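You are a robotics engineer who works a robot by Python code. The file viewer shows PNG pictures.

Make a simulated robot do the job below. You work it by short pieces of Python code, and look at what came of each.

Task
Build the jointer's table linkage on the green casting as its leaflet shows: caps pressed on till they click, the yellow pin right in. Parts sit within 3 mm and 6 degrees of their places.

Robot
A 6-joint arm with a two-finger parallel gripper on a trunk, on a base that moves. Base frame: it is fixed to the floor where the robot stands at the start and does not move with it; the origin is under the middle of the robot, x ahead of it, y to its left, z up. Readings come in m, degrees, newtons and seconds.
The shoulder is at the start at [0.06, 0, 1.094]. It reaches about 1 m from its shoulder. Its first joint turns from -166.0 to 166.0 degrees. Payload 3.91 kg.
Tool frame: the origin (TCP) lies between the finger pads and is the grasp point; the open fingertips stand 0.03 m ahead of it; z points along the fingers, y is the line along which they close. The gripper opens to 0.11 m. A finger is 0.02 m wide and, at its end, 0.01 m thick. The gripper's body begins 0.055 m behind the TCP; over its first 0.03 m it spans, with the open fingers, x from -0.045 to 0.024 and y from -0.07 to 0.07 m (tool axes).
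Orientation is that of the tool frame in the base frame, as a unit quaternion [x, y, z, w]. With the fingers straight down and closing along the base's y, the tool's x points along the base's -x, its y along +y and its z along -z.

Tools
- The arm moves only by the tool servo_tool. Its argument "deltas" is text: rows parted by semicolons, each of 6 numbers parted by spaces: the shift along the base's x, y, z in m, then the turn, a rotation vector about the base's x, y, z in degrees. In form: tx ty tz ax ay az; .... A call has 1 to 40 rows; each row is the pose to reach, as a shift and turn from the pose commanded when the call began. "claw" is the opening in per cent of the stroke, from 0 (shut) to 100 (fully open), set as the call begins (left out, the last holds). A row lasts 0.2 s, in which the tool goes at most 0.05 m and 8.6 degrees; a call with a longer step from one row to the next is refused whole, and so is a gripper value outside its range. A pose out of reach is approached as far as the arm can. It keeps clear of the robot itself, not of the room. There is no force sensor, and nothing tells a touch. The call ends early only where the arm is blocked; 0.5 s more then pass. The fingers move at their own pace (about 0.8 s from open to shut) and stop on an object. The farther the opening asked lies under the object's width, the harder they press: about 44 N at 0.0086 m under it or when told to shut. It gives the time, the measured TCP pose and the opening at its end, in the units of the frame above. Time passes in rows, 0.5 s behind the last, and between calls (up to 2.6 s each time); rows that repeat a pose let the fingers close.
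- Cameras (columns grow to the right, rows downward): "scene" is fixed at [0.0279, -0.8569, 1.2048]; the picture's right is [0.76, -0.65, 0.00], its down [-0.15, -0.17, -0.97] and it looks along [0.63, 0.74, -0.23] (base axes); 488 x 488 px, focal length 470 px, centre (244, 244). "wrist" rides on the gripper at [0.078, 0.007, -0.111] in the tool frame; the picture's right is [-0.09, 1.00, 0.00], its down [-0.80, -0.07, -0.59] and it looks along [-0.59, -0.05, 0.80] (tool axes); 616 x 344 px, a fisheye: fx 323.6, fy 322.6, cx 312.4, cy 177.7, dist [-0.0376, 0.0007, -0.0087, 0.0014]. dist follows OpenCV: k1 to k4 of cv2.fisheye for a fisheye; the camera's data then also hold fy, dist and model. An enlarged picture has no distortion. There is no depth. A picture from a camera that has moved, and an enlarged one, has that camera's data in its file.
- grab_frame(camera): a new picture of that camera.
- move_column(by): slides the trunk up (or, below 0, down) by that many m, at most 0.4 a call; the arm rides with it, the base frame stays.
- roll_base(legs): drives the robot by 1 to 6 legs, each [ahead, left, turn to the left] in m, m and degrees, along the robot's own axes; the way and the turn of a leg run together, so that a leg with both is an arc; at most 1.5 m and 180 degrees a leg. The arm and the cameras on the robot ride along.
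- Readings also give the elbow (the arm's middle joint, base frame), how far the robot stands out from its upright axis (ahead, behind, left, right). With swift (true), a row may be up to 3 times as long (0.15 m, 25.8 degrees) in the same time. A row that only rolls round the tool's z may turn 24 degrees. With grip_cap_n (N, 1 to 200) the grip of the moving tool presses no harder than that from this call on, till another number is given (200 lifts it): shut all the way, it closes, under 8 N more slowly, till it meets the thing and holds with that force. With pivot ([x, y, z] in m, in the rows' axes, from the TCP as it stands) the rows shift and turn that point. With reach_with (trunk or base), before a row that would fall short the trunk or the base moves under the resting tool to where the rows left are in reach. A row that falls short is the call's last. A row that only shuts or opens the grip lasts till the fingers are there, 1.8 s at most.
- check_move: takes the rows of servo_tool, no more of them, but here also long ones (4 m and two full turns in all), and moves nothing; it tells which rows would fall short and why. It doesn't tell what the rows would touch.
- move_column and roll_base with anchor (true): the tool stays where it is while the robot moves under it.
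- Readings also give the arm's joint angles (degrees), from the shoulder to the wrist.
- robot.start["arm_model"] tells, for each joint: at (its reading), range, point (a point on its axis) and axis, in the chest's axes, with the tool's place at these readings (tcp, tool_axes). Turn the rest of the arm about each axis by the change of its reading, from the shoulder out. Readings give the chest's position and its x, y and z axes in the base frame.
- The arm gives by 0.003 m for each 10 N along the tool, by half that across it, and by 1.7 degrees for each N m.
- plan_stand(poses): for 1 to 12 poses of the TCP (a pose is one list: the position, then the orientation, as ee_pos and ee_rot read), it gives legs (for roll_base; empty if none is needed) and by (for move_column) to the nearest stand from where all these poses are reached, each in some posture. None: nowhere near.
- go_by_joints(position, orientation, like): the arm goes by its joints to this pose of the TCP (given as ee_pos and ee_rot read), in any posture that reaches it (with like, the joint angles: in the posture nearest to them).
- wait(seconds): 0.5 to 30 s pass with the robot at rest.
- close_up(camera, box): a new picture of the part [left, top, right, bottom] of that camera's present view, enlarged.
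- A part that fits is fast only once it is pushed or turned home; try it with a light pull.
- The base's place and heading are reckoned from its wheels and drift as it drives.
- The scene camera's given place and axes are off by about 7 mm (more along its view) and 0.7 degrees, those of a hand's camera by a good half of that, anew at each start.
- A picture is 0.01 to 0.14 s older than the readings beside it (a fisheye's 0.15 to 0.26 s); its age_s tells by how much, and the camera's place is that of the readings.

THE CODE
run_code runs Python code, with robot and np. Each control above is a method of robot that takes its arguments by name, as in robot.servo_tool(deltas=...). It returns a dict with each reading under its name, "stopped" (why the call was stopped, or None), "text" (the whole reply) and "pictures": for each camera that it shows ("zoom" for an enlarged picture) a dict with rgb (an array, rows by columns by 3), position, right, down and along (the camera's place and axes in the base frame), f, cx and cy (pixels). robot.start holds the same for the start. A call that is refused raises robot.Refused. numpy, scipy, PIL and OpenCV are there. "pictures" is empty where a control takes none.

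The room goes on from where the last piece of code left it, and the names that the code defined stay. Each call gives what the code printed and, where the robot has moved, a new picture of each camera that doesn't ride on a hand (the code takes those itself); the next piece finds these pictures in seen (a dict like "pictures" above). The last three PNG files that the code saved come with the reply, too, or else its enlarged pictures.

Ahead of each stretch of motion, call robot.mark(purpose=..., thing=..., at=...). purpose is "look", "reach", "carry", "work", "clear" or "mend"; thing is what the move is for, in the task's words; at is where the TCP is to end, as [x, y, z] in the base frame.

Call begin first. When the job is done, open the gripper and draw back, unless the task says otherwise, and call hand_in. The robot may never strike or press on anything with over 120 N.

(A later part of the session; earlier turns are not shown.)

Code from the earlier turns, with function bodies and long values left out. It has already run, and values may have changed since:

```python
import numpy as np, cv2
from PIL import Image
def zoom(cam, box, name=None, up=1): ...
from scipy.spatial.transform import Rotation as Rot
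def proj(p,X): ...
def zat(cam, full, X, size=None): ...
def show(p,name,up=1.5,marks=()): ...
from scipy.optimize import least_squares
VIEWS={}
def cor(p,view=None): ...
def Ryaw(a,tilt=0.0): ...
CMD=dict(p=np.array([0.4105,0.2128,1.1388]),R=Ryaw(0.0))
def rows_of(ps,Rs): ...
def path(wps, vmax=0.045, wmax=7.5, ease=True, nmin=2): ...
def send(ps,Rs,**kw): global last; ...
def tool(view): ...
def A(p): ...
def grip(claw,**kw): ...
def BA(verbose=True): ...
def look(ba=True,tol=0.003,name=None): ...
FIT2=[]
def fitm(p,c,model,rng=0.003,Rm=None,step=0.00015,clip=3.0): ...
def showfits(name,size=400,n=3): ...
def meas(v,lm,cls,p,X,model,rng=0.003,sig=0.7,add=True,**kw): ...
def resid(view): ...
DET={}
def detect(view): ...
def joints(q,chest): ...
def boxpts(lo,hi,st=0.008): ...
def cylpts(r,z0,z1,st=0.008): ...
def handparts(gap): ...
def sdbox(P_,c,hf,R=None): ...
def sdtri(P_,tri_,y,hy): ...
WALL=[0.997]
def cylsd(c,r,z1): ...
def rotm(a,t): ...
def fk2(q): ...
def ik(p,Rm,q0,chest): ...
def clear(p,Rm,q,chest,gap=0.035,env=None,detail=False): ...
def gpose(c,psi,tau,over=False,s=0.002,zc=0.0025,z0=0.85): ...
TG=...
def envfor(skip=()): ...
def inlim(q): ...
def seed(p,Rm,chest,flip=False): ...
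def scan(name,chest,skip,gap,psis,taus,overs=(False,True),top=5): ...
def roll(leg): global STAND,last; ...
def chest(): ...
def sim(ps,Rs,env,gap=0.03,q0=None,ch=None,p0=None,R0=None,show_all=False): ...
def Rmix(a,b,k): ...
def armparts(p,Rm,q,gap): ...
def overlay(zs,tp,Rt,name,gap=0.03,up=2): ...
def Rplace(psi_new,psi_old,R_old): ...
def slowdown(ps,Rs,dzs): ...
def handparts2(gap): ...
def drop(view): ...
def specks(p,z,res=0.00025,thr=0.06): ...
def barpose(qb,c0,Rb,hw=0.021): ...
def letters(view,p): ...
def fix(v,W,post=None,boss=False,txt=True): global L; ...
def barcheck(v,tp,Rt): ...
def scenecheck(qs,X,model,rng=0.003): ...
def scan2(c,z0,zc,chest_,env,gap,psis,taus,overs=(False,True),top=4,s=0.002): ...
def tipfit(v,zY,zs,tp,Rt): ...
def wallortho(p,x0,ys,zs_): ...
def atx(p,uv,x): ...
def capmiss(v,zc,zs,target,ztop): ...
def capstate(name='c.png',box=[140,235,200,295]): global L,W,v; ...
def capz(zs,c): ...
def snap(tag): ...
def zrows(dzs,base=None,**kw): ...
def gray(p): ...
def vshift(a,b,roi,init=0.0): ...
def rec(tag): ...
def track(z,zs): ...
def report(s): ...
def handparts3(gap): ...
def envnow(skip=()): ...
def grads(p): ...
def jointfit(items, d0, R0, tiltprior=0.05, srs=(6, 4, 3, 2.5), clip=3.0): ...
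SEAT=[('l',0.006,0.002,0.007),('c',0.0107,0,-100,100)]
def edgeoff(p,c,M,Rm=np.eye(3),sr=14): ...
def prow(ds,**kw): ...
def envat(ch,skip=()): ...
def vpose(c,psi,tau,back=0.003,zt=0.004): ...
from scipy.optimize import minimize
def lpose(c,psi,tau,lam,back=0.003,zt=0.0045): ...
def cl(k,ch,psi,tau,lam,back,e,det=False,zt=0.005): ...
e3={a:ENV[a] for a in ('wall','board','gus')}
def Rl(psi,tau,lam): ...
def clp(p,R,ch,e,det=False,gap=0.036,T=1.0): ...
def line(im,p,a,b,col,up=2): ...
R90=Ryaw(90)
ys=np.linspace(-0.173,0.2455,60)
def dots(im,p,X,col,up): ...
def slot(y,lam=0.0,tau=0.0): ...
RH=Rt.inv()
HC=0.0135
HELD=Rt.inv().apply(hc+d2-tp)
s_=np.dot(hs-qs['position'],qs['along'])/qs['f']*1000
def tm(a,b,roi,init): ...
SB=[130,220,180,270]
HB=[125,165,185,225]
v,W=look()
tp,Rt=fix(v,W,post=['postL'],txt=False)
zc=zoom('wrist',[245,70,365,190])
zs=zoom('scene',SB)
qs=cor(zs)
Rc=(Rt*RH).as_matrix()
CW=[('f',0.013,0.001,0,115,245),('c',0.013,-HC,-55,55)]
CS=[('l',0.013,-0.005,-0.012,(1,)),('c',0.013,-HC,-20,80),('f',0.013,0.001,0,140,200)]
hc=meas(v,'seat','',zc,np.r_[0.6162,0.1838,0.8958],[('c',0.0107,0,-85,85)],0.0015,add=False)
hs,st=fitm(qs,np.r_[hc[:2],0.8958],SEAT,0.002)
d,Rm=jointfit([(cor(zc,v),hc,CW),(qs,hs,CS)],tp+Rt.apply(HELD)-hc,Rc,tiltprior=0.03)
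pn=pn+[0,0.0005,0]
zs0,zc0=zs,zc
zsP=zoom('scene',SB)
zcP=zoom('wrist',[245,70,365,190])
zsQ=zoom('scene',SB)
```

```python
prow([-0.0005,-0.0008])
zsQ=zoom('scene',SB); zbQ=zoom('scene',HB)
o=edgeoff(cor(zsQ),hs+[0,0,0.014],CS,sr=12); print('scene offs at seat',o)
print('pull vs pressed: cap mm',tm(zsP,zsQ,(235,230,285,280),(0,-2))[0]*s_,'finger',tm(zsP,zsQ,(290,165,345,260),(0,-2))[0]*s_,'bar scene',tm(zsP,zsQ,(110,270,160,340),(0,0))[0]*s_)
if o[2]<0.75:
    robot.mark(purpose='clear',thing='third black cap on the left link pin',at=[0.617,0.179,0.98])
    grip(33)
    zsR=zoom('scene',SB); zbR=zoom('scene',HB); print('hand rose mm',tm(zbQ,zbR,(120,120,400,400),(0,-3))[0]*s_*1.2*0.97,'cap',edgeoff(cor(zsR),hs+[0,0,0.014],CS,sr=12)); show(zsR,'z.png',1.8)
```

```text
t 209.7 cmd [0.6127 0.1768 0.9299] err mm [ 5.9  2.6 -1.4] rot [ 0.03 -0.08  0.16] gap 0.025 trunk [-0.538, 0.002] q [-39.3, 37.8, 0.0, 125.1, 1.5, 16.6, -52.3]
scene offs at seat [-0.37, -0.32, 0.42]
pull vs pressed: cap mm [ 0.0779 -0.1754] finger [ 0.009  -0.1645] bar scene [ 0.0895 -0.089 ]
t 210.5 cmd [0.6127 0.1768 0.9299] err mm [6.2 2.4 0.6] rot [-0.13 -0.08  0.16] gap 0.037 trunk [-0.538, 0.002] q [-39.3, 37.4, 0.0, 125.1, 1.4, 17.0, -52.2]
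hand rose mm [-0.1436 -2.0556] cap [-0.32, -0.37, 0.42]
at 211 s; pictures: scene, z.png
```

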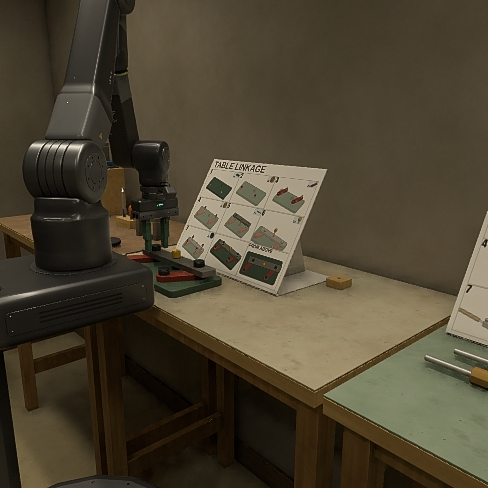

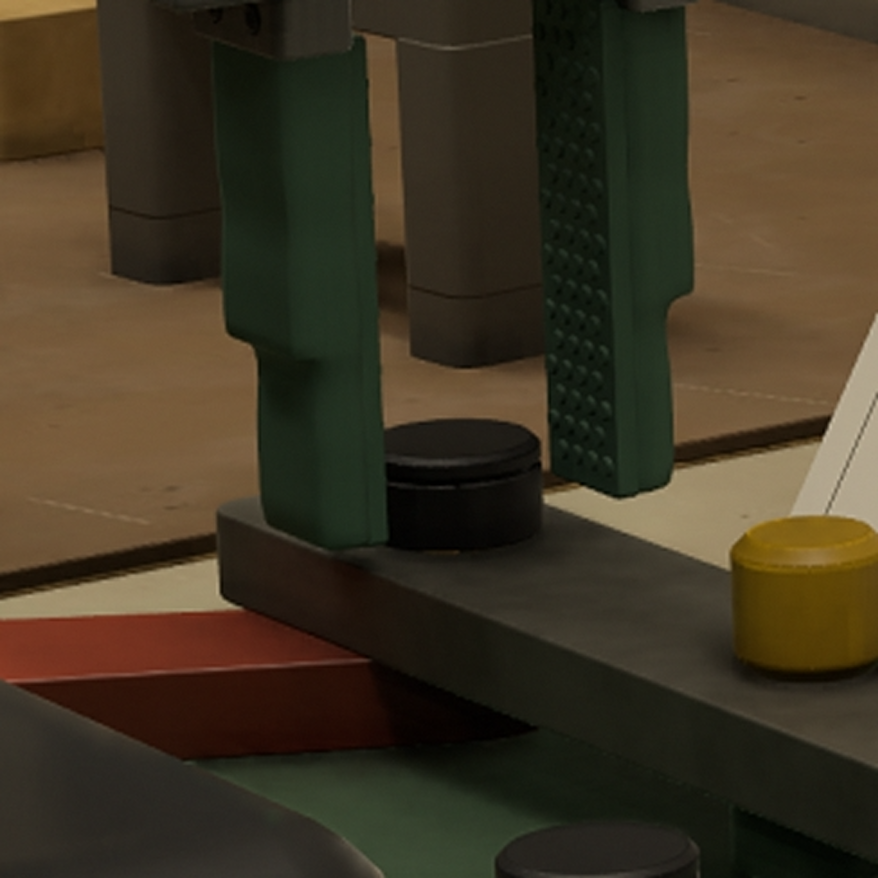

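```python
ch=chest(); print(ch)
for lam in (0,2,3,4):
    s=minimize(lambda x:-cl('capI',ch,x[0],x[1],lam,0.004,e3,zt=0.0045),[0,0],method='Nelder-Mead',options=dict(xatol=0.1,fatol=0.05,initial_simplex=[[0,0],[5,0],[0,1.5]]))
    print(lam,s.x.round(1),cl('capI',ch,*s.x,lam,0.004,e3,True,zt=0.0045))
env=envat(ch,('capI',)); env['cap3']=cylsd(np.array([0.6168,0.1837]),0.013,0.9105)
OFF=np.array([0.005,0.0028,0.0006]); y=0.0478
sl=slot(y,3,1.7); sl=[((p[0]-dx,p[1],p[2]),R) for (p,R),dx in zip(sl,[0.001,0.0005,0.001,0.001,0.001,0.001,0.0005])]
p0=CMD['p'].copy()
wps=[(p0+[0.002,0,0.045],None),((0.675,0.15,1.10),R90),((0.785,0.10,1.185),R90),((0.875,0.06,1.19),R90),(A((0.914,y,1.155)),R90),(A((0.922,y,1.105)),R90)]+[(A(p),R) for p,R in sl]
ps,Rs=path(wps,vmax=0.042)
sim([p+OFF for p in ps],Rs,env,0.037,p0=CMD['p']+OFF,show_all=True)
```

```text
[0.2967 0.0496 1.1231]
0 [1.5 0.4] ([('box/wall', np.float64(6.3)), ('fore/board', np.float64(6.3)), ('hous/wall', np.float64(13.4)), ('neck/wall', np.float64(17.8))], array([-6., 62.,  0., 71., -0., 47.,  5.]))
2 [1.5 1.4] ([('box/wall', np.float64(8.0)), ('fore/board', np.float64(8.3)), ('hous/wall', np.float64(19.1)), ('neck/wall', np.float64(20.2))], array([-5., 61.,  0., 72.,  3., 46.,  2.]))
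3 [1.5 2. ] ([('box/wall', np.float64(8.9)), ('fore/board', np.float64(9.2)), ('neck/wall', np.float64(21.5)), ('hous/wall', np.float64(22.2))], array([-5., 61.,  0., 72.,  4., 45.,  1.]))
4 [1.5 2.2] ([('fore/board', np.float64(9.3)), ('box/wall', np.float64(9.4)), ('neck/wall', np.float64(22.2)), ('hous/wall', np.float64(23.5))], array([-5., 61.,  0., 72.,  5., 45., -1.]))
0 [0.618 0.18  0.951] True True [-39.  34.   0. 124.   1.  22. -52.] [('fing/cap3', 4), ('fing/ypin', 71), ('fing/board', 80)]
1 [0.622 0.179 0.993] True True [-38.  26.   0. 123.   1.  31. -52.] [('fing/cap3', 32), ('fing/ypin', 75), ('fing/board', 93)]
2 [0.636 0.173 1.031] True True [-36.  20.   0. 119.   0.  40. -54.] [('fing/cap3', 71), ('fing/ypin', 93), ('fing/board', 105)]
3 [0.656 0.164 1.067] True True [-33.  17.   0. 115.   0.  48. -57.] [('fing/board', 108), ('fing/cap3', 108), ('fing/gus', 111)]
4 [0.679 0.153 1.099] True True [-29.  15.   0. 110.  -0.  55. -61.] [('fing/board', 104), ('fing/gus', 107), ('body/board', 121)]
5 [0.705 0.142 1.13 ] True True [-25.  15.   0. 104.  -0.  61. -65.] [('fing/board', 97), ('fing/gus', 100), ('body/board', 115)]
6 [0.733 0.129 1.157] True True [-22.  16.   0.  98.  -0.  67. -68.] [('fing/board', 85), ('fing/gus', 95), ('body/board', 116)]
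7 [0.765 0.114 1.178] True True [-18.  18.   0.  91.  -0.  71. -72.] [('fing/board', 68), ('fing/gus', 101), ('body/board', 122)]
8 [0.802 0.097 1.187] True True [-15.  22.   0.  85.  -0.  74. -75.] [('fing/board', 47), ('fing/gus', 111), ('body/board', 127)]
9 [0.84  0.08  1.189] True True [-11.  26.   0.  78.  -0.  76. -79.] [('fing/board', 43), ('fing/gus', 117), ('body/wall', 119)]
10 [0.878 0.064 1.191] True True [ -9.  31.   0.  71.  -0.  78. -81.] [('fing/board', 46), ('body/wall', 63), ('hous/wall', 79)]
11 [0.908 0.05  1.168] True True [ -7.  35.   0.  68.  -0.  77. -83.] [('body/wall', 33), ('fing/board', 34), ('hous/wall', 51)]
12 [0.919 0.048 1.129] True True [ -7.  39.   0.  69.  -0.  72. -83.] [('body/wall', 22), ('fing/board', 29), ('hous/wall', 40)]
13 [0.924 0.048 1.087] True True [ -6.  42.   0.  71.  -0.  67. -83.] [('body/wall', 17), ('body/board', 31), ('fing/board', 33)]
14 [0.926 0.048 1.046] True True [ -6.  45.   0.  72.  -0.  62. -84.] [('body/board', 13), ('body/wall', 15), ('hous/wall', 32)]
15 [0.926 0.048 1.004] True True [ -6.  49.   0.  74.  -0.  57. -84.] [('body/board', 13), ('body/wall', 15), ('hous/wall', 33)]
16 [0.921 0.048 0.97 ] True True [ -7.  51.   0.  76.  -0.  53. -77.] [('body/wall', 16), ('body/board', 18), ('neck/board', 33)]
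17 [0.921 0.048 0.954] True True [ -6.  53.   0.  76.   0.  51. -70.] [('body/wall', 16), ('cam/board', 29), ('neck/board', 30)]
18 [0.921 0.048 0.944] True True [ -6.  54.   0.  76.   0.  50. -63.] [('body/wall', 16), ('cam/board', 28), ('neck/board', 30)]
19 [0.921 0.048 0.936] True True [ -6.  54.   0.  76.   1.  49. -56.] [('body/wall', 16), ('cam/board', 23), ('neck/board', 30)]
20 [0.923 0.048 0.93 ] True True [ -6.  55.   0.  76.   1.  49. -49.] [('body/wall', 16), ('cam/board', 18), ('fore/board', 26)]
21 [0.926 0.048 0.924] True True [ -6.  56.   0.  75.   2.  49. -42.] [('cam/board', 14), ('body/wall', 16), ('fore/board', 24)]
22 [0.928 0.048 0.921] True True [ -6.  56.   0.  75.   2.  49. -35.] [('cam/board', 12), ('body/wall', 17), ('box/wall', 22)]
23 [0.931 0.048 0.919] True True [ -6.  57.   0.  74.   2.  48. -28.] [('cam/board', 11), ('body/wall', 17), ('box/wall', 20)]
24 [0.934 0.048 0.917] True True [ -6.  57.   0.  74.   3.  48. -21.] [('cam/board', 10), ('box/wall', 17), ('body/wall', 20)]
25 [0.936 0.048 0.915] True True [ -5.  57.   0.  74.   3.  48. -14.] [('cam/board', 10), ('box/wall', 15), ('body/wall', 23)]
26 [0.938 0.048 0.914] True True [-5. 58.  0. 73.  3. 47. -7.] [('cam/board', 12), ('box/wall', 14), ('fore/board', 24)]
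27 [0.939 0.048 0.913] True True [-5. 58.  0. 73.  4. 47. -1.] [('cam/board', 13), ('box/wall', 14), ('fore/board', 23)]
28 [0.94  0.048 0.912] True True [-5. 58.  0. 73.  4. 47.  1.] [('cam/board', 15), ('box/wall', 15), ('fore/board', 23)]
rows 29 max joint step 9.2 worst (4, 0, [('fing/cap3', 4), ('fing/ypin', 71), ('fing/board', 80)]) end [('cam/board', 15), ('box/wall', 15), ('fore/board', 23)] [-5. 58.  0. 73.  4. 47.  1.]
at 211 s; pictures: none, as the robot has not moved
```

```python
robot.mark(purpose='reach',thing='fourth black cap behind the leaflet',at=[0.946,0.047,0.885])
ps,Rs=path(wps,vmax=0.04); send(ps,Rs)
v,W=look(name='w.png'); L=BA(False); tp,Rt=tool(v); print(tp,tp-CMD['p'],np.degrees((Rt*CMD['R'].inv()).as_rotvec()),chest(),[(x[0],x[2]) for x in resid(v)])
zs=zoom('scene',[220,110,380,270]); overlay(zs,tp,Rt,'o.png',gap=0.037,up=2)
q=cor(W,v); FIT2.clear(); CAP135=[('f',0.013,0.001,0,90,270),('l',0.013,-0.005,-0.012),('c',0.013,-HC,-80,80)]
c=meas(v,'capI','cap',zat('wrist',q,np.r_[TG['capI'],0.858],80),np.r_[TG['capI'],0.8635],CAP135,0.003,add=False)
showfits('f.png',400,2)
```

```text
t 216.9 cmd [0.9345 0.045  0.9114] err mm [ 4.5  2.9 -0.2] rot [-0.34 -0.22  0.37] gap 0.037 trunk [-0.538, 0.002] q [-5.3, 57.3, 0.0, 74.2, 3.6, 46.2, 1.0]
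W70 specks (8, 15, array([-3.3,  1.8]))
[0.9359 0.0482 0.9121] [0.0014 0.0032 0.0007] [-0.2125 -0.2096  0.5667] [0.2977 0.0482 1.1226] [('k123', [-0.8, -0.4]), ('k110', [0.5, 2.5]), ('k112', [1.6, 3.1]), ('k105', [0.1, -0.5]), ('k106', [0.4, -2.6]), ('k119', [0.1, -1.0]), ('k109', [-0.2, -0.1]), ('k120', [0.2, -0.6])]
W70 capI [0.9496 0.0479 0.8635] (0.39, 58, 96)
at 217 s; pictures: scene, w.png, o.png, f.png
```

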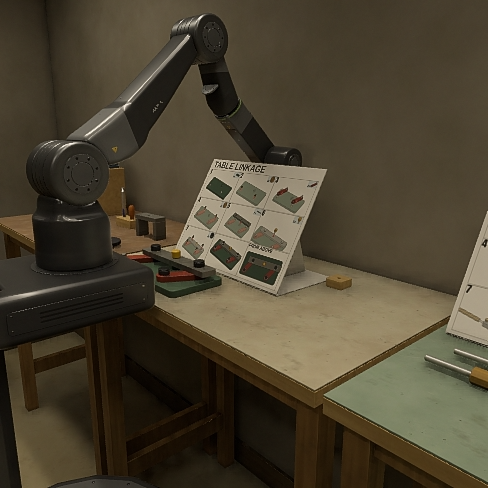

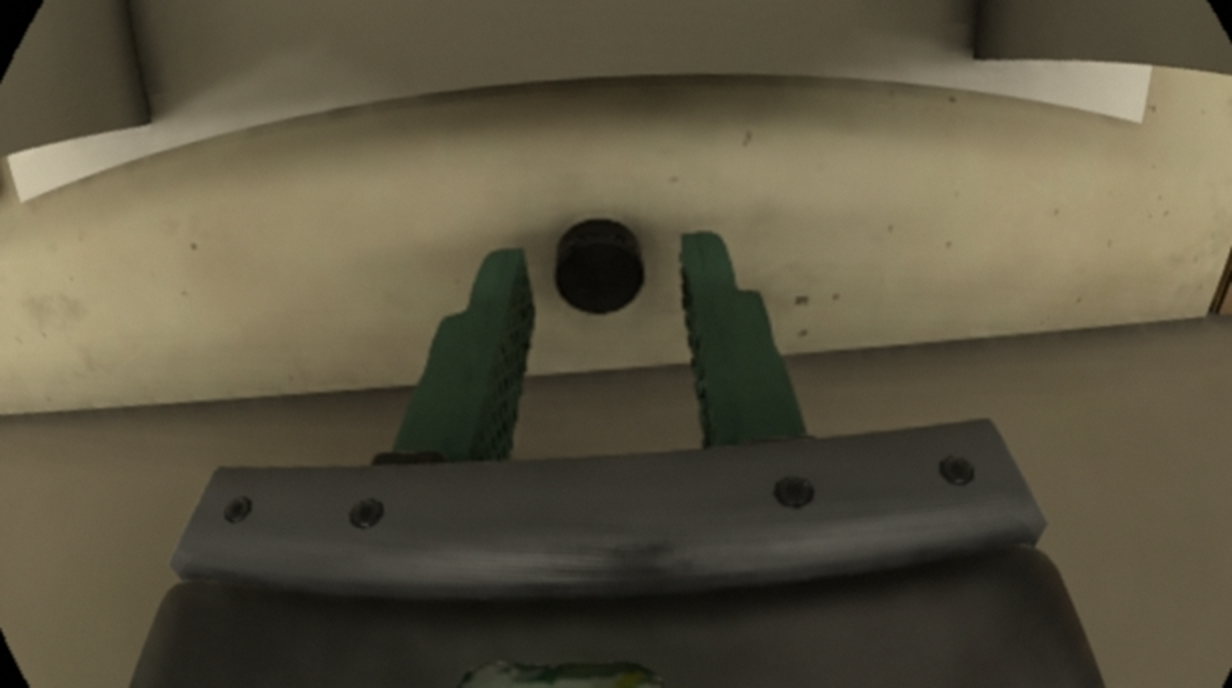

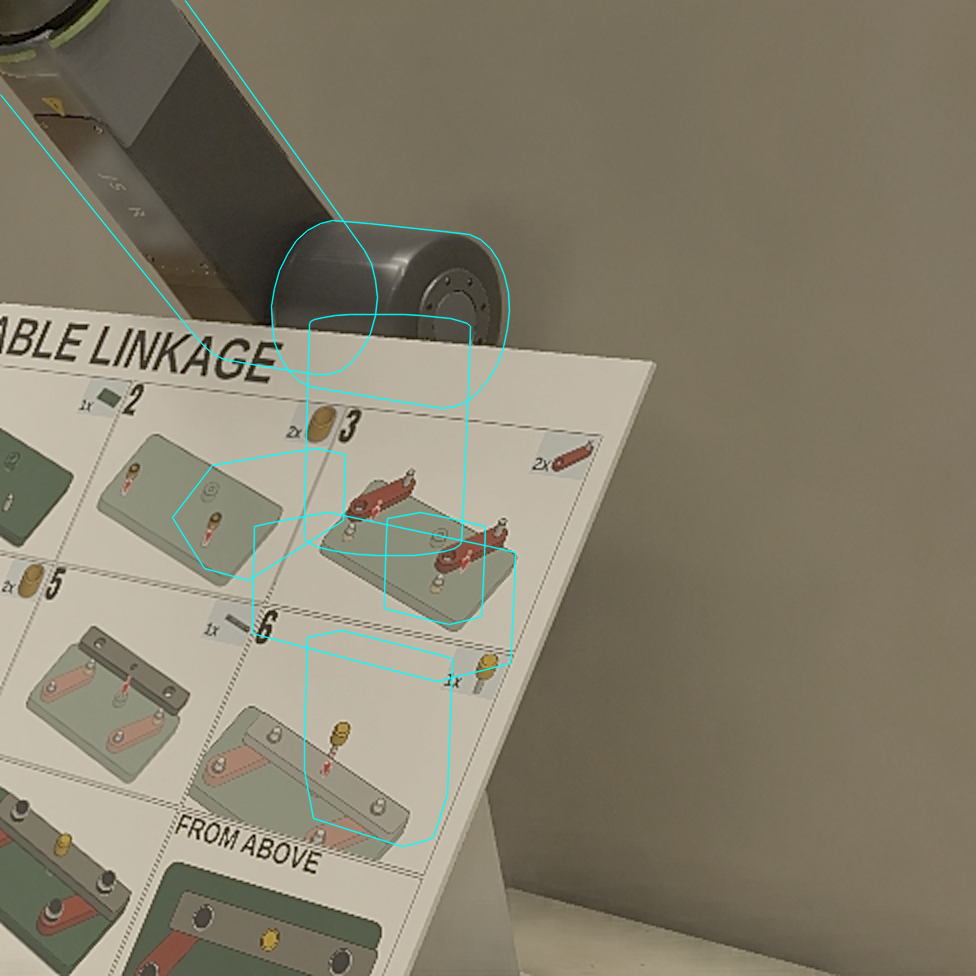

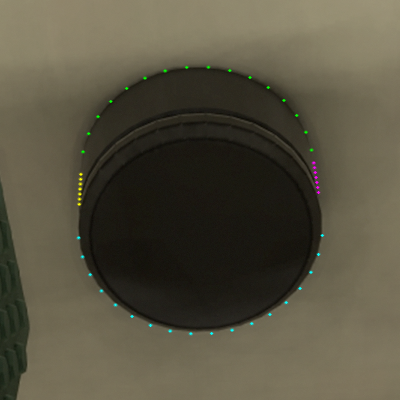

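```python
drop(v); L=BA(False); tp,Rt=tool(v); print(tp,tp-CMD['p'],np.degrees((Rt*CMD['R'].inv()).as_rotvec()))
q=cor(W,v); zI=zat('wrist',q,np.r_[TG['capI'],0.858],80); c=meas(v,'capI','cap',zI,np.r_[TG['capI'],0.8635],CAP135,0.004,add=False); print(c-tp)
im=cv2.resize(W['rgb'],None,fx=2.5,fy=2.5,interpolation=cv2.INTER_CUBIC); im=(255*(im/255.)**0.7).astype(np.uint8)
for k in L:
    if k.startswith('k') and 0.88<L[k][0]<1.01:
        u=(proj(q,L[k])+0.5)*2.5-0.5
        if 0<u[0]<1540 and 0<u[1]<860: cv2.circle(im,(int(u[0]),int(u[1])),9,(255,0,0),1,cv2.LINE_AA); cv2.putText(im,k[1:],(int(u[0])+8,int(u[1])-8),0,0.4,(0,0,255),1,cv2.LINE_AA)
dots(im,q,np.c_[WALL[0]-0.026*ys,ys,0*ys+0.85],(0,255,0),2.5)
Image.fromarray(im[:600]).save('w.png'); FIT2.clear()
```

```text
[0.9381 0.0471 0.9115] [0.0036 0.0021 0.0001] [-0.1793 -0.2232  0.3188]
W70 capI [0.9509 0.047  0.8635] (0.54, 55, 96)
[ 0.0128 -0.0002 -0.048 ]
at 217 s; pictures: w.png
```

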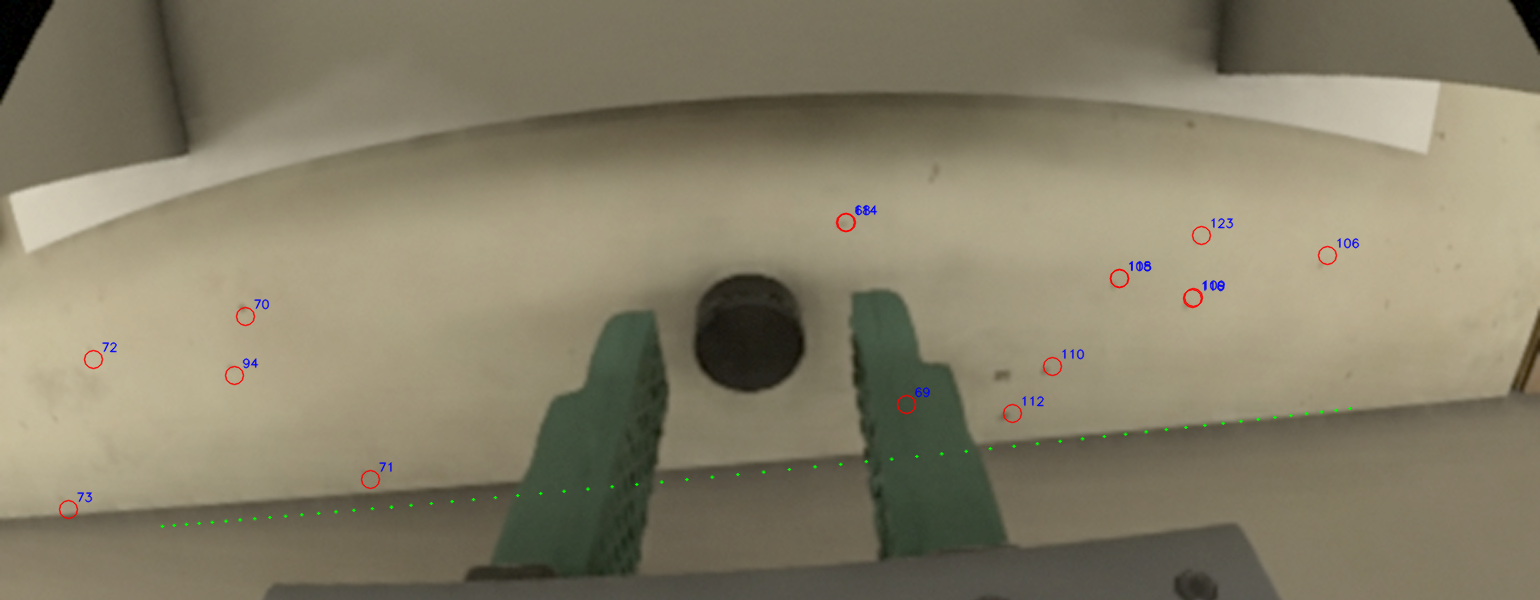

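```python
v,W=look(); L=BA(False); tp,Rt=tool(v); print(tp,tp-CMD['p'],np.degrees((Rt*CMD['R'].inv()).as_rotvec()),chest(),[(x[0],x[2]) for x in resid(v)])
q=cor(W,v); zI=zat('wrist',q,np.r_[TG['capI'],0.858],80); c=meas(v,'capI','cap',zI,np.r_[TG['capI'],0.8635],CAP135,0.004,add=False); print(c-tp)
im=cv2.resize(W['rgb'],None,fx=2.5,fy=2.5,interpolation=cv2.INTER_CUBIC); im=(255*(im/255.)**0.7).astype(np.uint8)
for k in L:
    if k.startswith('k') and 0.88<L[k][0]<1.01:
        u=(proj(q,L[k])+0.5)*2.5-0.5
        if 0<u[0]<1540 and 0<u[1]<860: cv2.circle(im,(int(u[0]),int(u[1])),9,(255,0,0),1,cv2.LINE_AA); cv2.putText(im,k[1:],(int(u[0])+8,int(u[1])-8),0,0.4,(0,0,255),1,cv2.LINE_AA)
dots(im,q,np.c_[WALL[0]-0.026*ys,ys,0*ys+0.85],(0,255,0),2.5)
Image.fromarray(im[:600]).save('w.png'); FIT2.clear()
```

```text
W71 specks (8, 15, array([-3.2,  1.8]))
[0.9359 0.0482 0.9121] [0.0014 0.0032 0.0007] [-0.2129 -0.2099  0.567 ] [0.2977 0.0482 1.1226] [('k123', [-0.8, -0.4]), ('k110', [0.5, 2.4]), ('k112', [1.6, 3.1]), ('k105', [0.1, -0.5]), ('k106', [0.4, -2.6]), ('k119', [0.1, -1.0]), ('k109', [-0.2, -0.1]), ('k120', [0.2, -0.6])]
W71 capI [0.9496 0.0479 0.8635] (0.35, 58, 96)
[ 0.0137 -0.0003 -0.0486]
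at 217 s; pictures: w.png
```

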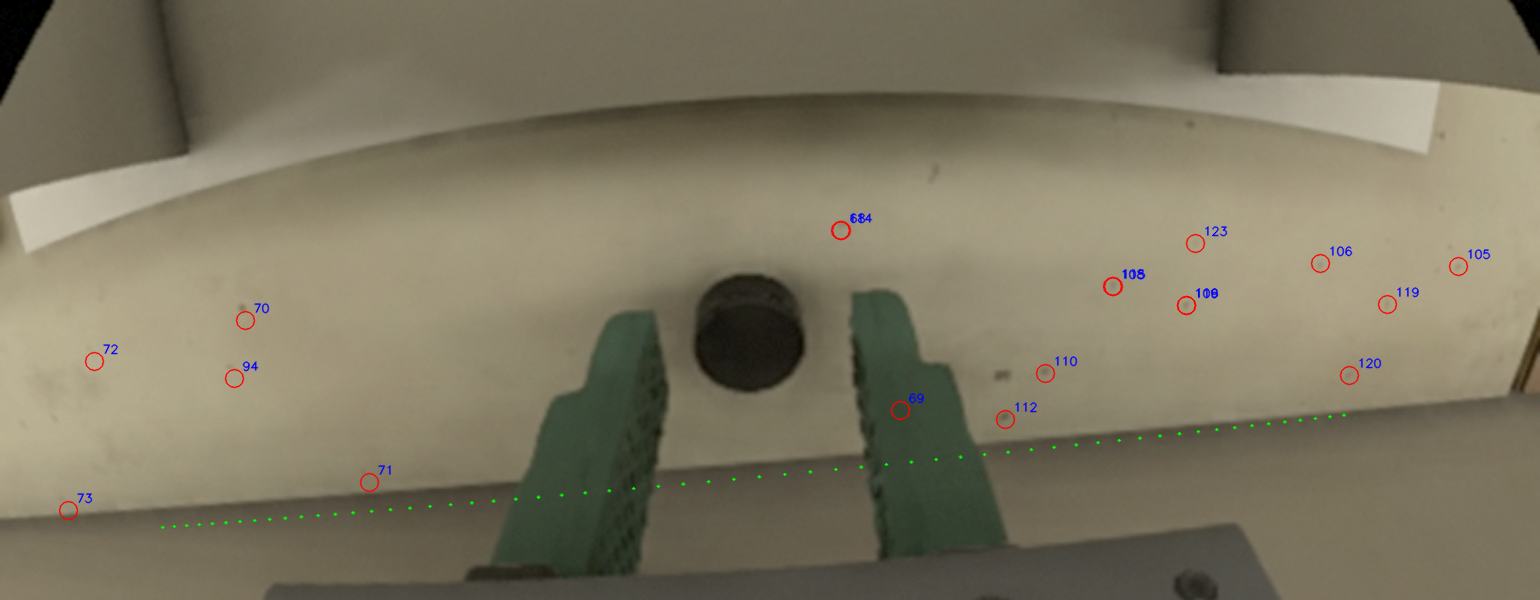

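```python
drop(v); L=BA(False); tp,Rt=tool(v); q=cor(W,v)
g=cv2.GaussianBlur(gray(W).astype(np.float32),(0,0),0.8); dg=g-cv2.GaussianBlur(g,(0,0),3)
guess={'k70':(242,308),'k94':(231,367),'k68':(841,224),'k108':(1113,285),'k109':(1186,305),'k110':(1045,371),'k112':(1004,416),'k106':(1320,265),'k123':(1195,242)}
U=[];X=[]
for k,u in guess.items():
    u=(np.array(u)+0.5)/2.5-0.5; i,j=int(round(u[1])),int(round(u[0])); w_=dg[i-2:i+3,j-2:j+3]; a,b=np.unravel_index(w_.argmin(),w_.shape); i+=a-2; j+=b-2
    w_=np.clip(-dg[i-2:i+3,j-2:j+3]-0.3*(-dg[i,j]),0,None); yy,xx=np.mgrid[-2:3,-2:3]; U.append([j+(w_*xx).sum()/w_.sum(),i+(w_*yy).sum()/w_.sum()]); X.append(L[k])
U=np.array(U); X=np.array(X)
def moved(q,x,piv):
    Q=Rot.from_rotvec(x[3:]); r=dict(q); r.update(position=piv+Q.apply(np.array(q['position'])-piv)+x[:3],right=Q.apply(q['right']),down=Q.apply(q['down']),along=Q.apply(q['along'])); return r
ucap=proj(q,c-(np.array([0.9359,0.0482,0.9121])-tp)*0) 
cI,st=fitm(cor(zI,v),np.r_[TG['capI'],0.8635],CAP135,0.004); ucap=proj(q,cI); U=np.r_[U,[ucap]]; X=np.r_[X,[[0.951,0.0479,0.8635]]]
s=least_squares(lambda x:np.r_[((proj(moved(q,x,tp),X)-U)/0.3).ravel(),x[:3]/0.002,x[3:]/np.radians([0.5,0.5,2])],np.zeros(6),x_scale=[1e-3]*3+[0.005]*3,loss='soft_l1')
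print('shift mm',s.x[:3]*1000,'rot',np.degrees(s.x[3:]),(proj(moved(q,s.x,tp),X)-U).round(1))
tpI=tp+s.x[:3]; RtI=Rot.from_rotvec(s.x[3:])*Rt; print(tpI,tpI-CMD['p'],np.degrees((RtI*CMD['R'].inv()).as_rotvec()))
print(clp(tpI,RtI,chest(),e3,True))
```

```text
shift mm [-0.6615  0.7422  1.0358] rot [ 0.1103 -0.2306  1.1905] [[ 0.1  0. ]
 [-0.1  0. ]
 [ 0.3  0.1]
 [-0.1  0. ]
 [-0.  -0.1]
 [ 0.1 -0.1]
 [ 0.   0.1]
 [ 0.1 -0. ]
 [-0.   0.1]
 [-0.2 -0.1]]
[0.9374 0.0479 0.9125] [0.0029 0.0029 0.0011] [-0.0673 -0.4559  1.5087]
([('cam/board', 12.8), ('box/wall', 17.3), ('fore/board', 21.3)], array([-5., 57.,  0., 74.,  4., 46., -0.]))
at 217 s; pictures: none, as the robot has not moved
```

```python
OFF=tpI-CMD['p']; M=RtI.as_matrix()
pg=np.r_[0.951-0.004,0.0479+0.0002,0.85+0.0045]-M@[0,0,0.03]; print(pg,clp(pg,RtI,chest(),e3,True))
OFF[0]+=0.0005
p0=CMD['p'].copy(); p1=A(pg)
ks=[0.28,0.58,0.82,0.95,1.0,1.0]
ps=[np.r_[p0[:2]+(p1[:2]-p0[:2])*min(1,k/0.58),p0[2]+(p1[2]-p0[2])*k] for k in ks]
sim([p+OFF for p in ps],[RtI]*len(ps),env,0.037,p0=tpI,R0=RtI,show_all=True)
send(ps,[CMD['R']]*len(ps))
UX={k:L[k].copy() for k in guess}
def localfix(W,v,extra=()):
    drop(v); BA(False); tp,Rt=tool(v); q=cor(W,v); detect(v)
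    vv=VIEWS[v]; rays=np.array([d[0] for d in DET[v]]); Rq=np.array([q['right'],q['down'],q['along']]); Ud=proj(q,np.array(q['position'])+0.1*rays@Rq)
    X=np.array(list(UX.values())); x=np.r_[0,0,0,0,0,np.radians(1.0)]
    for tol in (7,3,1.5):
        D=np.linalg.norm(proj(moved(q,x,tp),X)[:,None]-Ud[None],axis=2); j=D.argmin(1); m=D.min(1)<tol
        s=least_squares(lambda x:np.r_[((proj(moved(q,x,tp),X[m])-Ud[j[m]])/0.3).ravel(),x[:3]/0.002,x[3:]/np.radians([0.4,0.4,2])],x,x_scale=[1e-3]*3+[0.005]*3,loss='soft_l1'); x=s.x
    print('matched',m.sum(),'res',np.abs(proj(moved(q,x,tp),X[m])-Ud[j[m]]).max().round(2),'shift',(x[:3]*1000).round(1),'rot',np.degrees(x[3:]).round(2))
    return tp+x[:3],Rot.from_rotvec(x[3:])*Rt,(lambda p: moved(cor(p,v),x,tp))
v,W=look(name='w.png'); tp,Rt,cf=localfix(W,v); print(tp,tp-pg,tp-CMD['p'],np.degrees((Rt*CMD['R'].inv()).as_rotvec()),clp(tp,Rt,chest(),e3,True))
FIT2.clear(); c,st=fitm(cf(zoom('wrist',[250,85,360,195])),np.r_[0.951,0.0479,0.8635],CAP135,0.003); print(c,st,'cap in tool',Rt.inv().apply(c-tp)); showfits('f.png',450,1)
```

```text
[0.9459 0.0465 0.8844] ([('fore/board', 8.4), ('box/wall', 8.9), ('neck/wall', 22.0)], array([-5., 61.,  0., 72.,  4., 45., -0.]))
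0 [0.942 0.047 0.905] True True [-5. 59.  0. 73.  4. 46. -0.] [('box/wall', 13), ('fore/board', 19), ('cam/board', 20)]
1 [0.946 0.047 0.896] True True [-5. 60.  0. 72.  4. 46. -0.] [('box/wall', 9), ('fore/board', 16), ('neck/wall', 22)]
2 [0.946 0.047 0.889] True True [-5. 60.  0. 72.  4. 45. -0.] [('box/wall', 9), ('fore/board', 14), ('neck/wall', 22)]
3 [0.946 0.047 0.886] True True [-5. 61.  0. 72.  4. 45. -0.] [('box/wall', 9), ('fore/board', 10), ('neck/wall', 22)]
4 [0.946 0.047 0.884] True True [-5. 61.  0. 72.  4. 45. -0.] [('fore/board', 8), ('box/wall', 9), ('neck/wall', 22)]
5 [0.946 0.047 0.884] True True [-5. 61.  0. 72.  4. 45. -0.] [('fore/board', 8), ('box/wall', 9), ('neck/wall', 22)]
rows 6 max joint step 1.2 worst (8, 4, [('fore/board', 8), ('box/wall', 9), ('neck/wall', 22)]) end [('fore/board', 8), ('box/wall', 9), ('neck/wall', 22)] [-5. 61.  0. 72.  4. 45. -0.]
t 218.5 cmd [0.9425 0.0437 0.8833] err mm [4.8 3.2 1. ] rot [-0.23 -0.22  0.37] gap 0.037 trunk [-0.538, 0.002] q [-5.2, 61.0, 0.0, 72.2, 3.7, 44.7, 0.7]
W72 specks (12, 12, array([-0.2, -0.1]))
matched 9 res 0.11 shift [ 0.1  0.2 -0.5] rot [-0.03 -0.02 -0.01]
[0.9465 0.0466 0.8836] [ 0.0005  0.     -0.0008] [0.0039 0.0029 0.0003] [-0.1808 -0.2574  0.3915] ([('fore/board', 8.2), ('box/wall', 8.5), ('neck/wall', 21.2)], array([-5., 61.,  0., 72.,  4., 45.,  1.]))
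[0.9506 0.0477 0.8635] (0.69, 62, 96) cap in tool [-0.0035  0.      0.0203]
at 218 s; pictures: scene, w.png, f.png
```

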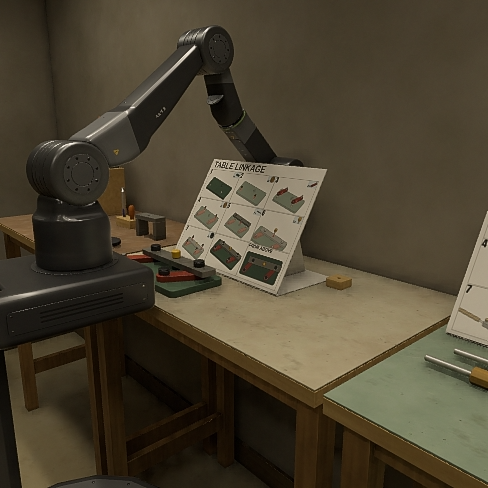

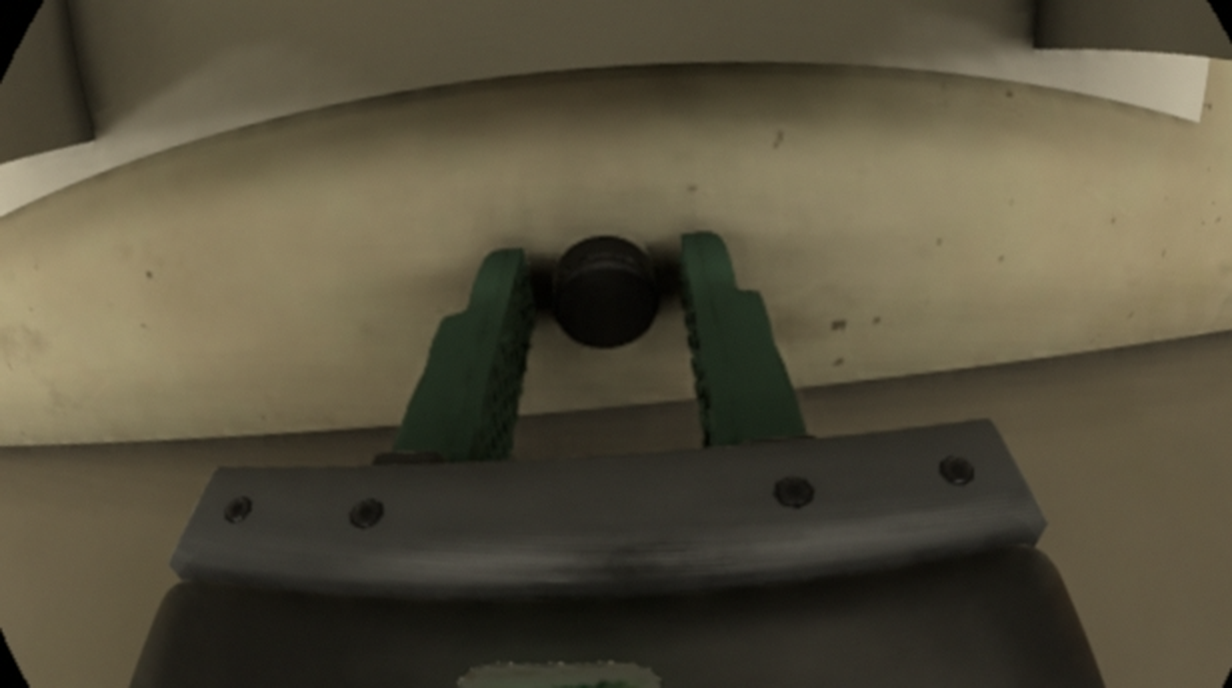

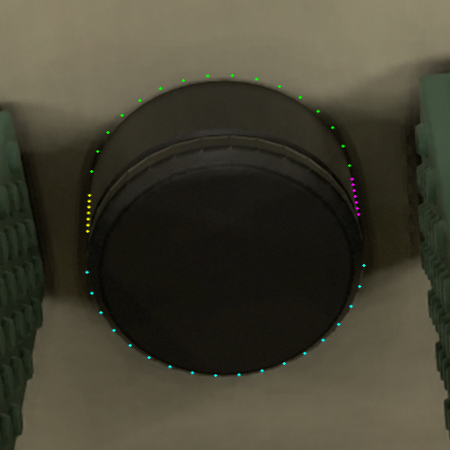

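```python
grip(0)
v,W=look(name='w.png'); tp,Rt,cf=localfix(W,v); print(tp,tp-CMD['p'],np.degrees((Rt*CMD['R'].inv()).as_rotvec()))
zc=zoom('wrist',[250,85,360,195]); FIT2.clear(); c,st=fitm(cf(zc),np.r_[0.951,0.0479,0.8635],CW,0.002); HELD=Rt.inv().apply(c-tp); RH=Rt.inv(); print(c,st,'held',HELD,'table normal in tool',RH.apply([0,0,1]))
showfits('f.png',600,1); zcG=zc
```

```text
t 219.2 cmd [0.9425 0.0437 0.8833] err mm [4.3 3.3 1.3] rot [-0.23 -0.22  0.37] gap 0.0251 trunk [-0.538, 0.002] q [-5.2, 60.9, 0.0, 72.2, 3.7, 44.7, 0.7]
W73 specks (12, 12, array([-0.1,  0.7]))
matched 9 res 0.14 shift [ 0.2  0.9 -0.5] rot [-0.01 -0.05  0.01]
[0.946  0.0473 0.884 ] [0.0035 0.0036 0.0006] [-0.1757 -0.2319  0.409 ]
[0.9507 0.0487 0.8635] (0.36, 26, 48) held [-0.004   0.0003  0.0207] table normal in tool [-0.0349  0.0484 -0.9982]
at 219 s; pictures: scene, w.png, f.png
```

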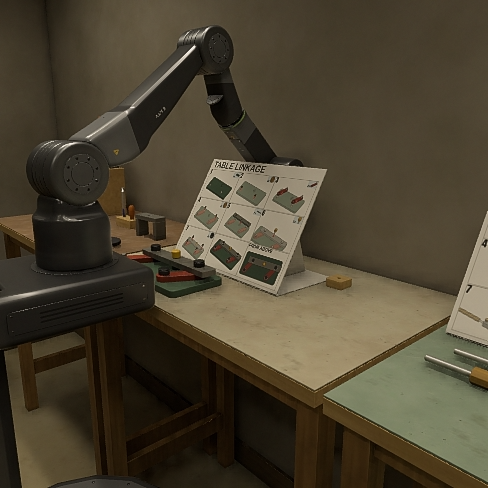

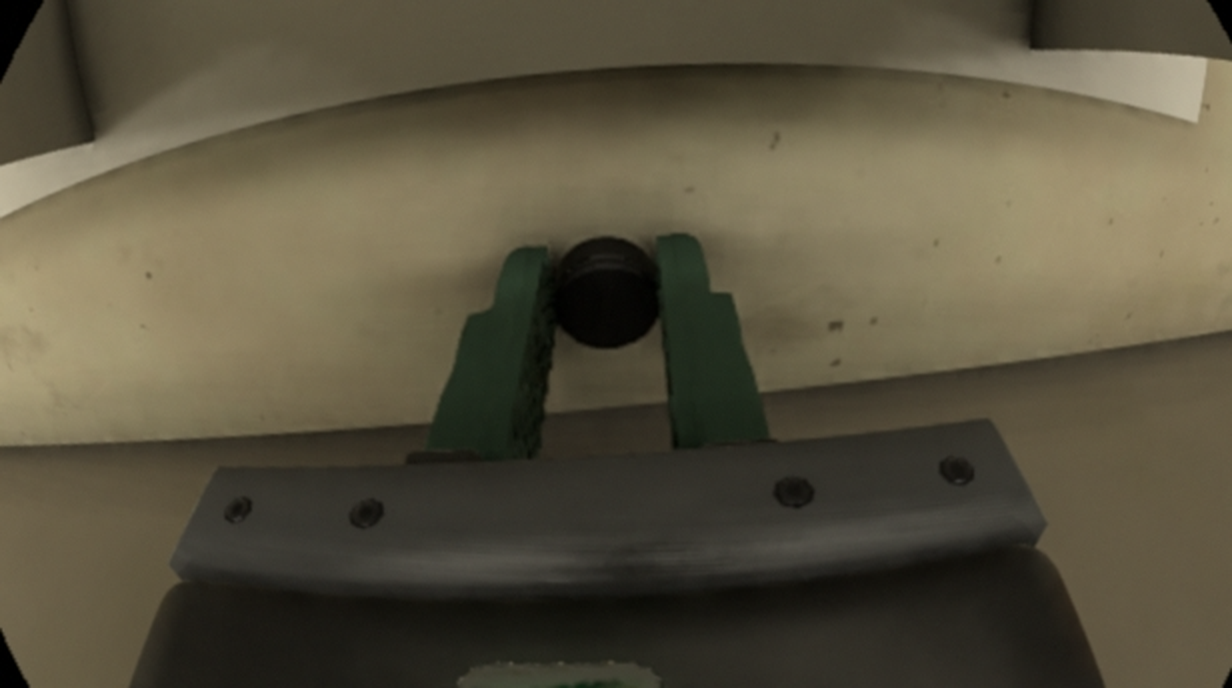

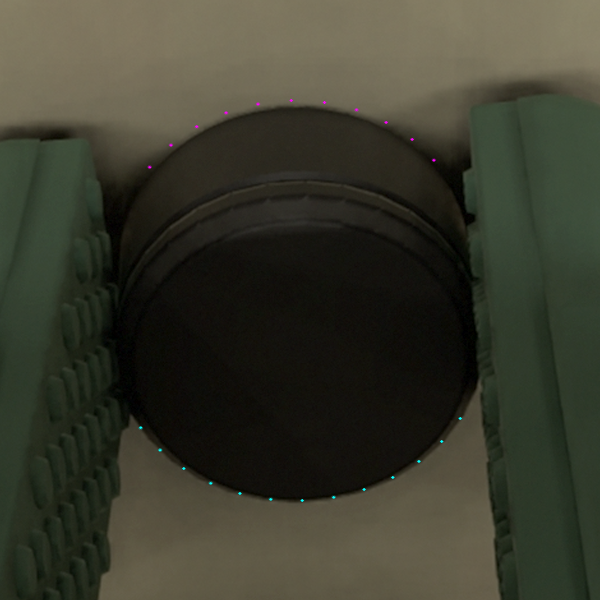

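```python
TG.pop('capI',None); ch=chest(); env=envat(ch); env['cap3']=cylsd(np.array([0.6168,0.1837]),0.013,0.9105)
OFF=np.array([0.0042,0.003,0.0]); y=0.0478
Rp=Rot.from_euler('z',90,degrees=True)*Rot.from_euler('x',0.7,degrees=True)*Ryaw(0,-2.0)
hov=np.r_[0.546,0.2223,0.9105]-Rp.apply(HELD); OFF2=np.array([0.0035,0.0018,0.001])
wps=[(A((0.945,0.0475,0.897)),None)]+[(A(p),R) for p,R in sl[::-1]]+[(A((0.922,y,1.11)),R90),(A((0.913,0.05,1.16)),R90),((0.868,0.066,1.192),R90),((0.775,0.115,1.18),R90),((0.635,0.18,1.075),Rp),(hov-OFF2+[0.004,-0.002,0.045],Rp),(hov-OFF2+[0,0,0.009],Rp)]
ps,Rs=path(wps,vmax=0.043); ps,Rs=slowdown(ps,Rs,[0.006,0.009,0.009])
sim([p+OFF for p in ps],Rs,env,0.026,p0=tp,show_all=True)
print(robot.check_move(deltas=rows_of(ps,Rs))['text'])
```

```text
0 [0.943 0.048 0.904] True True [-5. 59.  0. 73.  4. 47.  1.] [('box/wall', 10), ('fore/board', 14), ('neck/wall', 23)]
1 [0.937 0.048 0.915] True True [-5. 57.  0. 74.  4. 47. -4.] [('cam/board', 11), ('box/wall', 16), ('fore/board', 24)]
2 [0.936 0.048 0.915] True True [ -6.  57.   0.  74.   3.  48. -12.] [('cam/board', 11), ('box/wall', 15), ('fore/board', 24)]
3 [0.935 0.048 0.917] True True [ -6.  57.   0.  74.   3.  48. -19.] [('cam/board', 10), ('box/wall', 14), ('fore/board', 24)]
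4 [0.932 0.048 0.918] True True [ -6.  57.   0.  74.   3.  48. -26.] [('cam/board', 10), ('box/wall', 16), ('body/wall', 20)]
5 [0.929 0.048 0.92 ] True True [ -6.  56.   0.  75.   2.  48. -33.] [('cam/board', 11), ('body/wall', 18), ('box/wall', 19)]
6 [0.926 0.048 0.923] True True [ -6.  56.   0.  75.   2.  49. -40.] [('cam/board', 13), ('body/wall', 16), ('box/wall', 23)]
7 [0.923 0.048 0.928] True True [ -6.  55.   0.  76.   1.  49. -47.] [('cam/board', 15), ('body/wall', 16), ('fore/board', 24)]
8 [0.921 0.048 0.935] True True [ -6.  54.   0.  76.   1.  49. -54.] [('body/wall', 16), ('cam/board', 17), ('fore/board', 26)]
9 [0.921 0.048 0.942] True True [ -6.  54.   0.  77.   1.  50. -61.] [('body/wall', 16), ('cam/board', 22), ('fore/board', 29)]
10 [0.921 0.048 0.951] True True [ -7.  53.   0.  77.   0.  51. -68.] [('body/wall', 16), ('cam/board', 27), ('neck/board', 30)]
11 [0.921 0.048 0.966] True True [ -7.  51.   0.  76.  -0.  52. -76.] [('body/wall', 17), ('body/board', 28), ('cam/board', 29)]
12 [0.926 0.048 0.997] True True [ -7.  49.   0.  75.  -0.  56. -83.] [('body/wall', 15), ('body/board', 16), ('hous/wall', 33)]
13 [0.926 0.048 1.04 ] True True [ -7.  45.   0.  73.  -0.  62. -83.] [('body/board', 13), ('body/wall', 15), ('hous/wall', 33)]
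14 [0.925 0.048 1.083] True True [ -7.  42.   0.  71.  -0.  67. -83.] [('body/board', 13), ('body/wall', 15), ('hous/wall', 33)]
15 [0.92  0.048 1.126] True True [ -7.  39.   0.  69.  -0.  72. -83.] [('body/wall', 19), ('hous/wall', 36), ('fing/board', 37)]
16 [0.909 0.051 1.167] True True [ -7.  35.   0.  68.  -0.  77. -83.] [('body/wall', 26), ('fing/board', 36), ('hous/wall', 44)]
17 [0.878 0.066 1.191] True True [ -9.  30.   0.  72.  -0.  78. -81.] [('fing/board', 38), ('body/wall', 47), ('hous/wall', 64)]
18 [0.84  0.086 1.19 ] True True [-12.  26.   0.  78.  -0.  76. -78.] [('fing/board', 45), ('body/wall', 100), ('hous/wall', 115)]
19 [0.802 0.106 1.185] True True [-16.  22.   0.  85.  -0.  73. -74.] [('fing/board', 43), ('fing/gus', 112), ('body/wall', 119)]
20 [0.765 0.125 1.176] True True [-20.  18.   0.  91.   0.  71. -70.] [('fing/board', 58), ('fing/gus', 99), ('body/board', 121)]
21 [0.73  0.142 1.157] True True [-24.  16.   0.  98.   1.  67. -66.] [('fing/board', 82), ('fing/gus', 95), ('body/board', 117)]
22 [0.699 0.157 1.132] True True [-28.  14.   0. 104.   1.  62. -63.] [('fing/board', 100), ('fing/gus', 103), ('body/board', 116)]
23 [0.669 0.17  1.104] True True [-32.  14.   0. 110.   2.  56. -60.] [('fing/board', 114), ('fing/gus', 117), ('body/board', 125)]
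24 [0.639 0.183 1.075] True True [-36.  15.   0. 115.   3.  50. -55.] [('fing/board', 126), ('fing/gus', 128), ('body/board', 137)]
25 [0.608 0.195 1.048] True True [-42.  16.   0. 120.   3.  43. -50.] [('fing/cap3', 107), ('fing/ypin', 133), ('fing/shelf', 141)]
26 [0.578 0.207 1.02 ] True True [-48.  19.   0. 125.   3.  36. -44.] [('fing/cap3', 80), ('fing/shelf', 104), ('cam/armbase', 118)]
27 [0.554 0.216 0.985] True True [-54.  24.   0. 129.   4.  26. -40.] [('fing/cap3', 55), ('fing/shelf', 77), ('cam/armbase', 98)]
28 [0.548 0.218 0.954] True True [-55.  31.   0. 130.   5.  18. -40.] [('fing/cap3', 42), ('fing/shelf', 68), ('body/shelf', 76)]
29 [0.547 0.219 0.939] True True [-55.  34.   0. 130.   7.  15. -41.] [('fing/cap3', 40), ('body/shelf', 63), ('fing/shelf', 67)]
30 [0.547 0.219 0.933] True True [-55.  36.   0. 130.   7.  13. -42.] [('fing/cap3', 37), ('body/shelf', 59), ('fing/shelf', 67)]
31 [0.547 0.219 0.93 ] True True [-55.  36.   0. 130.   8.  13. -42.] [('fing/cap3', 36), ('body/shelf', 56), ('fing/shelf', 67)]
32 [0.547 0.219 0.93 ] True True [-55.  36.   0. 130.   8.  13. -42.] [('fing/cap3', 36), ('body/shelf', 56), ('fing/shelf', 67)]
rows 33 max joint step 9.5 worst (10, 0, [('box/wall', 10), ('fore/board', 14), ('neck/wall', 23)]) end [('fing/cap3', 36), ('body/shelf', 56), ('fing/shelf', 67)] [-55.  36.   0. 130.   8.  13. -42.]
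every row is in reach
at 219 s; pictures: scene
```

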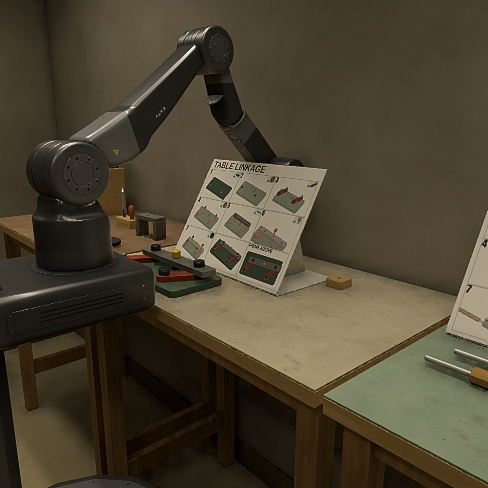

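```python
robot.mark(purpose='carry',thing='fourth black cap to the left post',at=[float(x) for x in hov-[0,0,0.0145]])
send(ps,Rs)
v,W=look(name='w.png'); L=BA(False); tp,Rt=tool(v); print(tp,tp-hov,tp-CMD['p'],np.degrees((Rt*CMD['R'].inv()).as_rotvec()),[(x[0],x[2]) for x in resid(v)])
zc=zoom('wrist',[245,70,365,190]); show(zc,'c.png',1.3)
SB=[100,222,150,272]; zs=zoom('scene',SB); show(zs,'z.png',1.8)
```

```text
t 226.4 cmd [0.5431 0.2158 0.93  ] err mm [6.6 2.5 0.4] rot [ 0.11 -0.05  0.17] gap 0.0251 trunk [-0.538, 0.002] q [-54.6, 36.0, 0.0, 130.0, 8.1, 12.7, -43.4]
W74 specks (11, 11, array([-1.3, -0.1]))
[0.5479 0.2173 0.9317] [ 0.0013 -0.0004  0.0007] [0.0048 0.0014 0.0017] [ 0.1008 -0.0143  0.0661] [('k50', [0.0, 0.1]), ('k51', [0.1, 0.1]), ('k52', [-0.2, 0.1]), ('k54', [-0.0, 0.2]), ('k48', [0.2, -0.1]), ('k31', [0.0, -0.1]), ('k32', [0.0, -0.1]), ('k29', [0.0, 0.1]), ('k47', [0.0, 0.2]), ('k27', [-0.0, 0.3]), ('k28', [0.1, -0.7])]
at 226 s; pictures: scene, w.png, c.png, z.png
```

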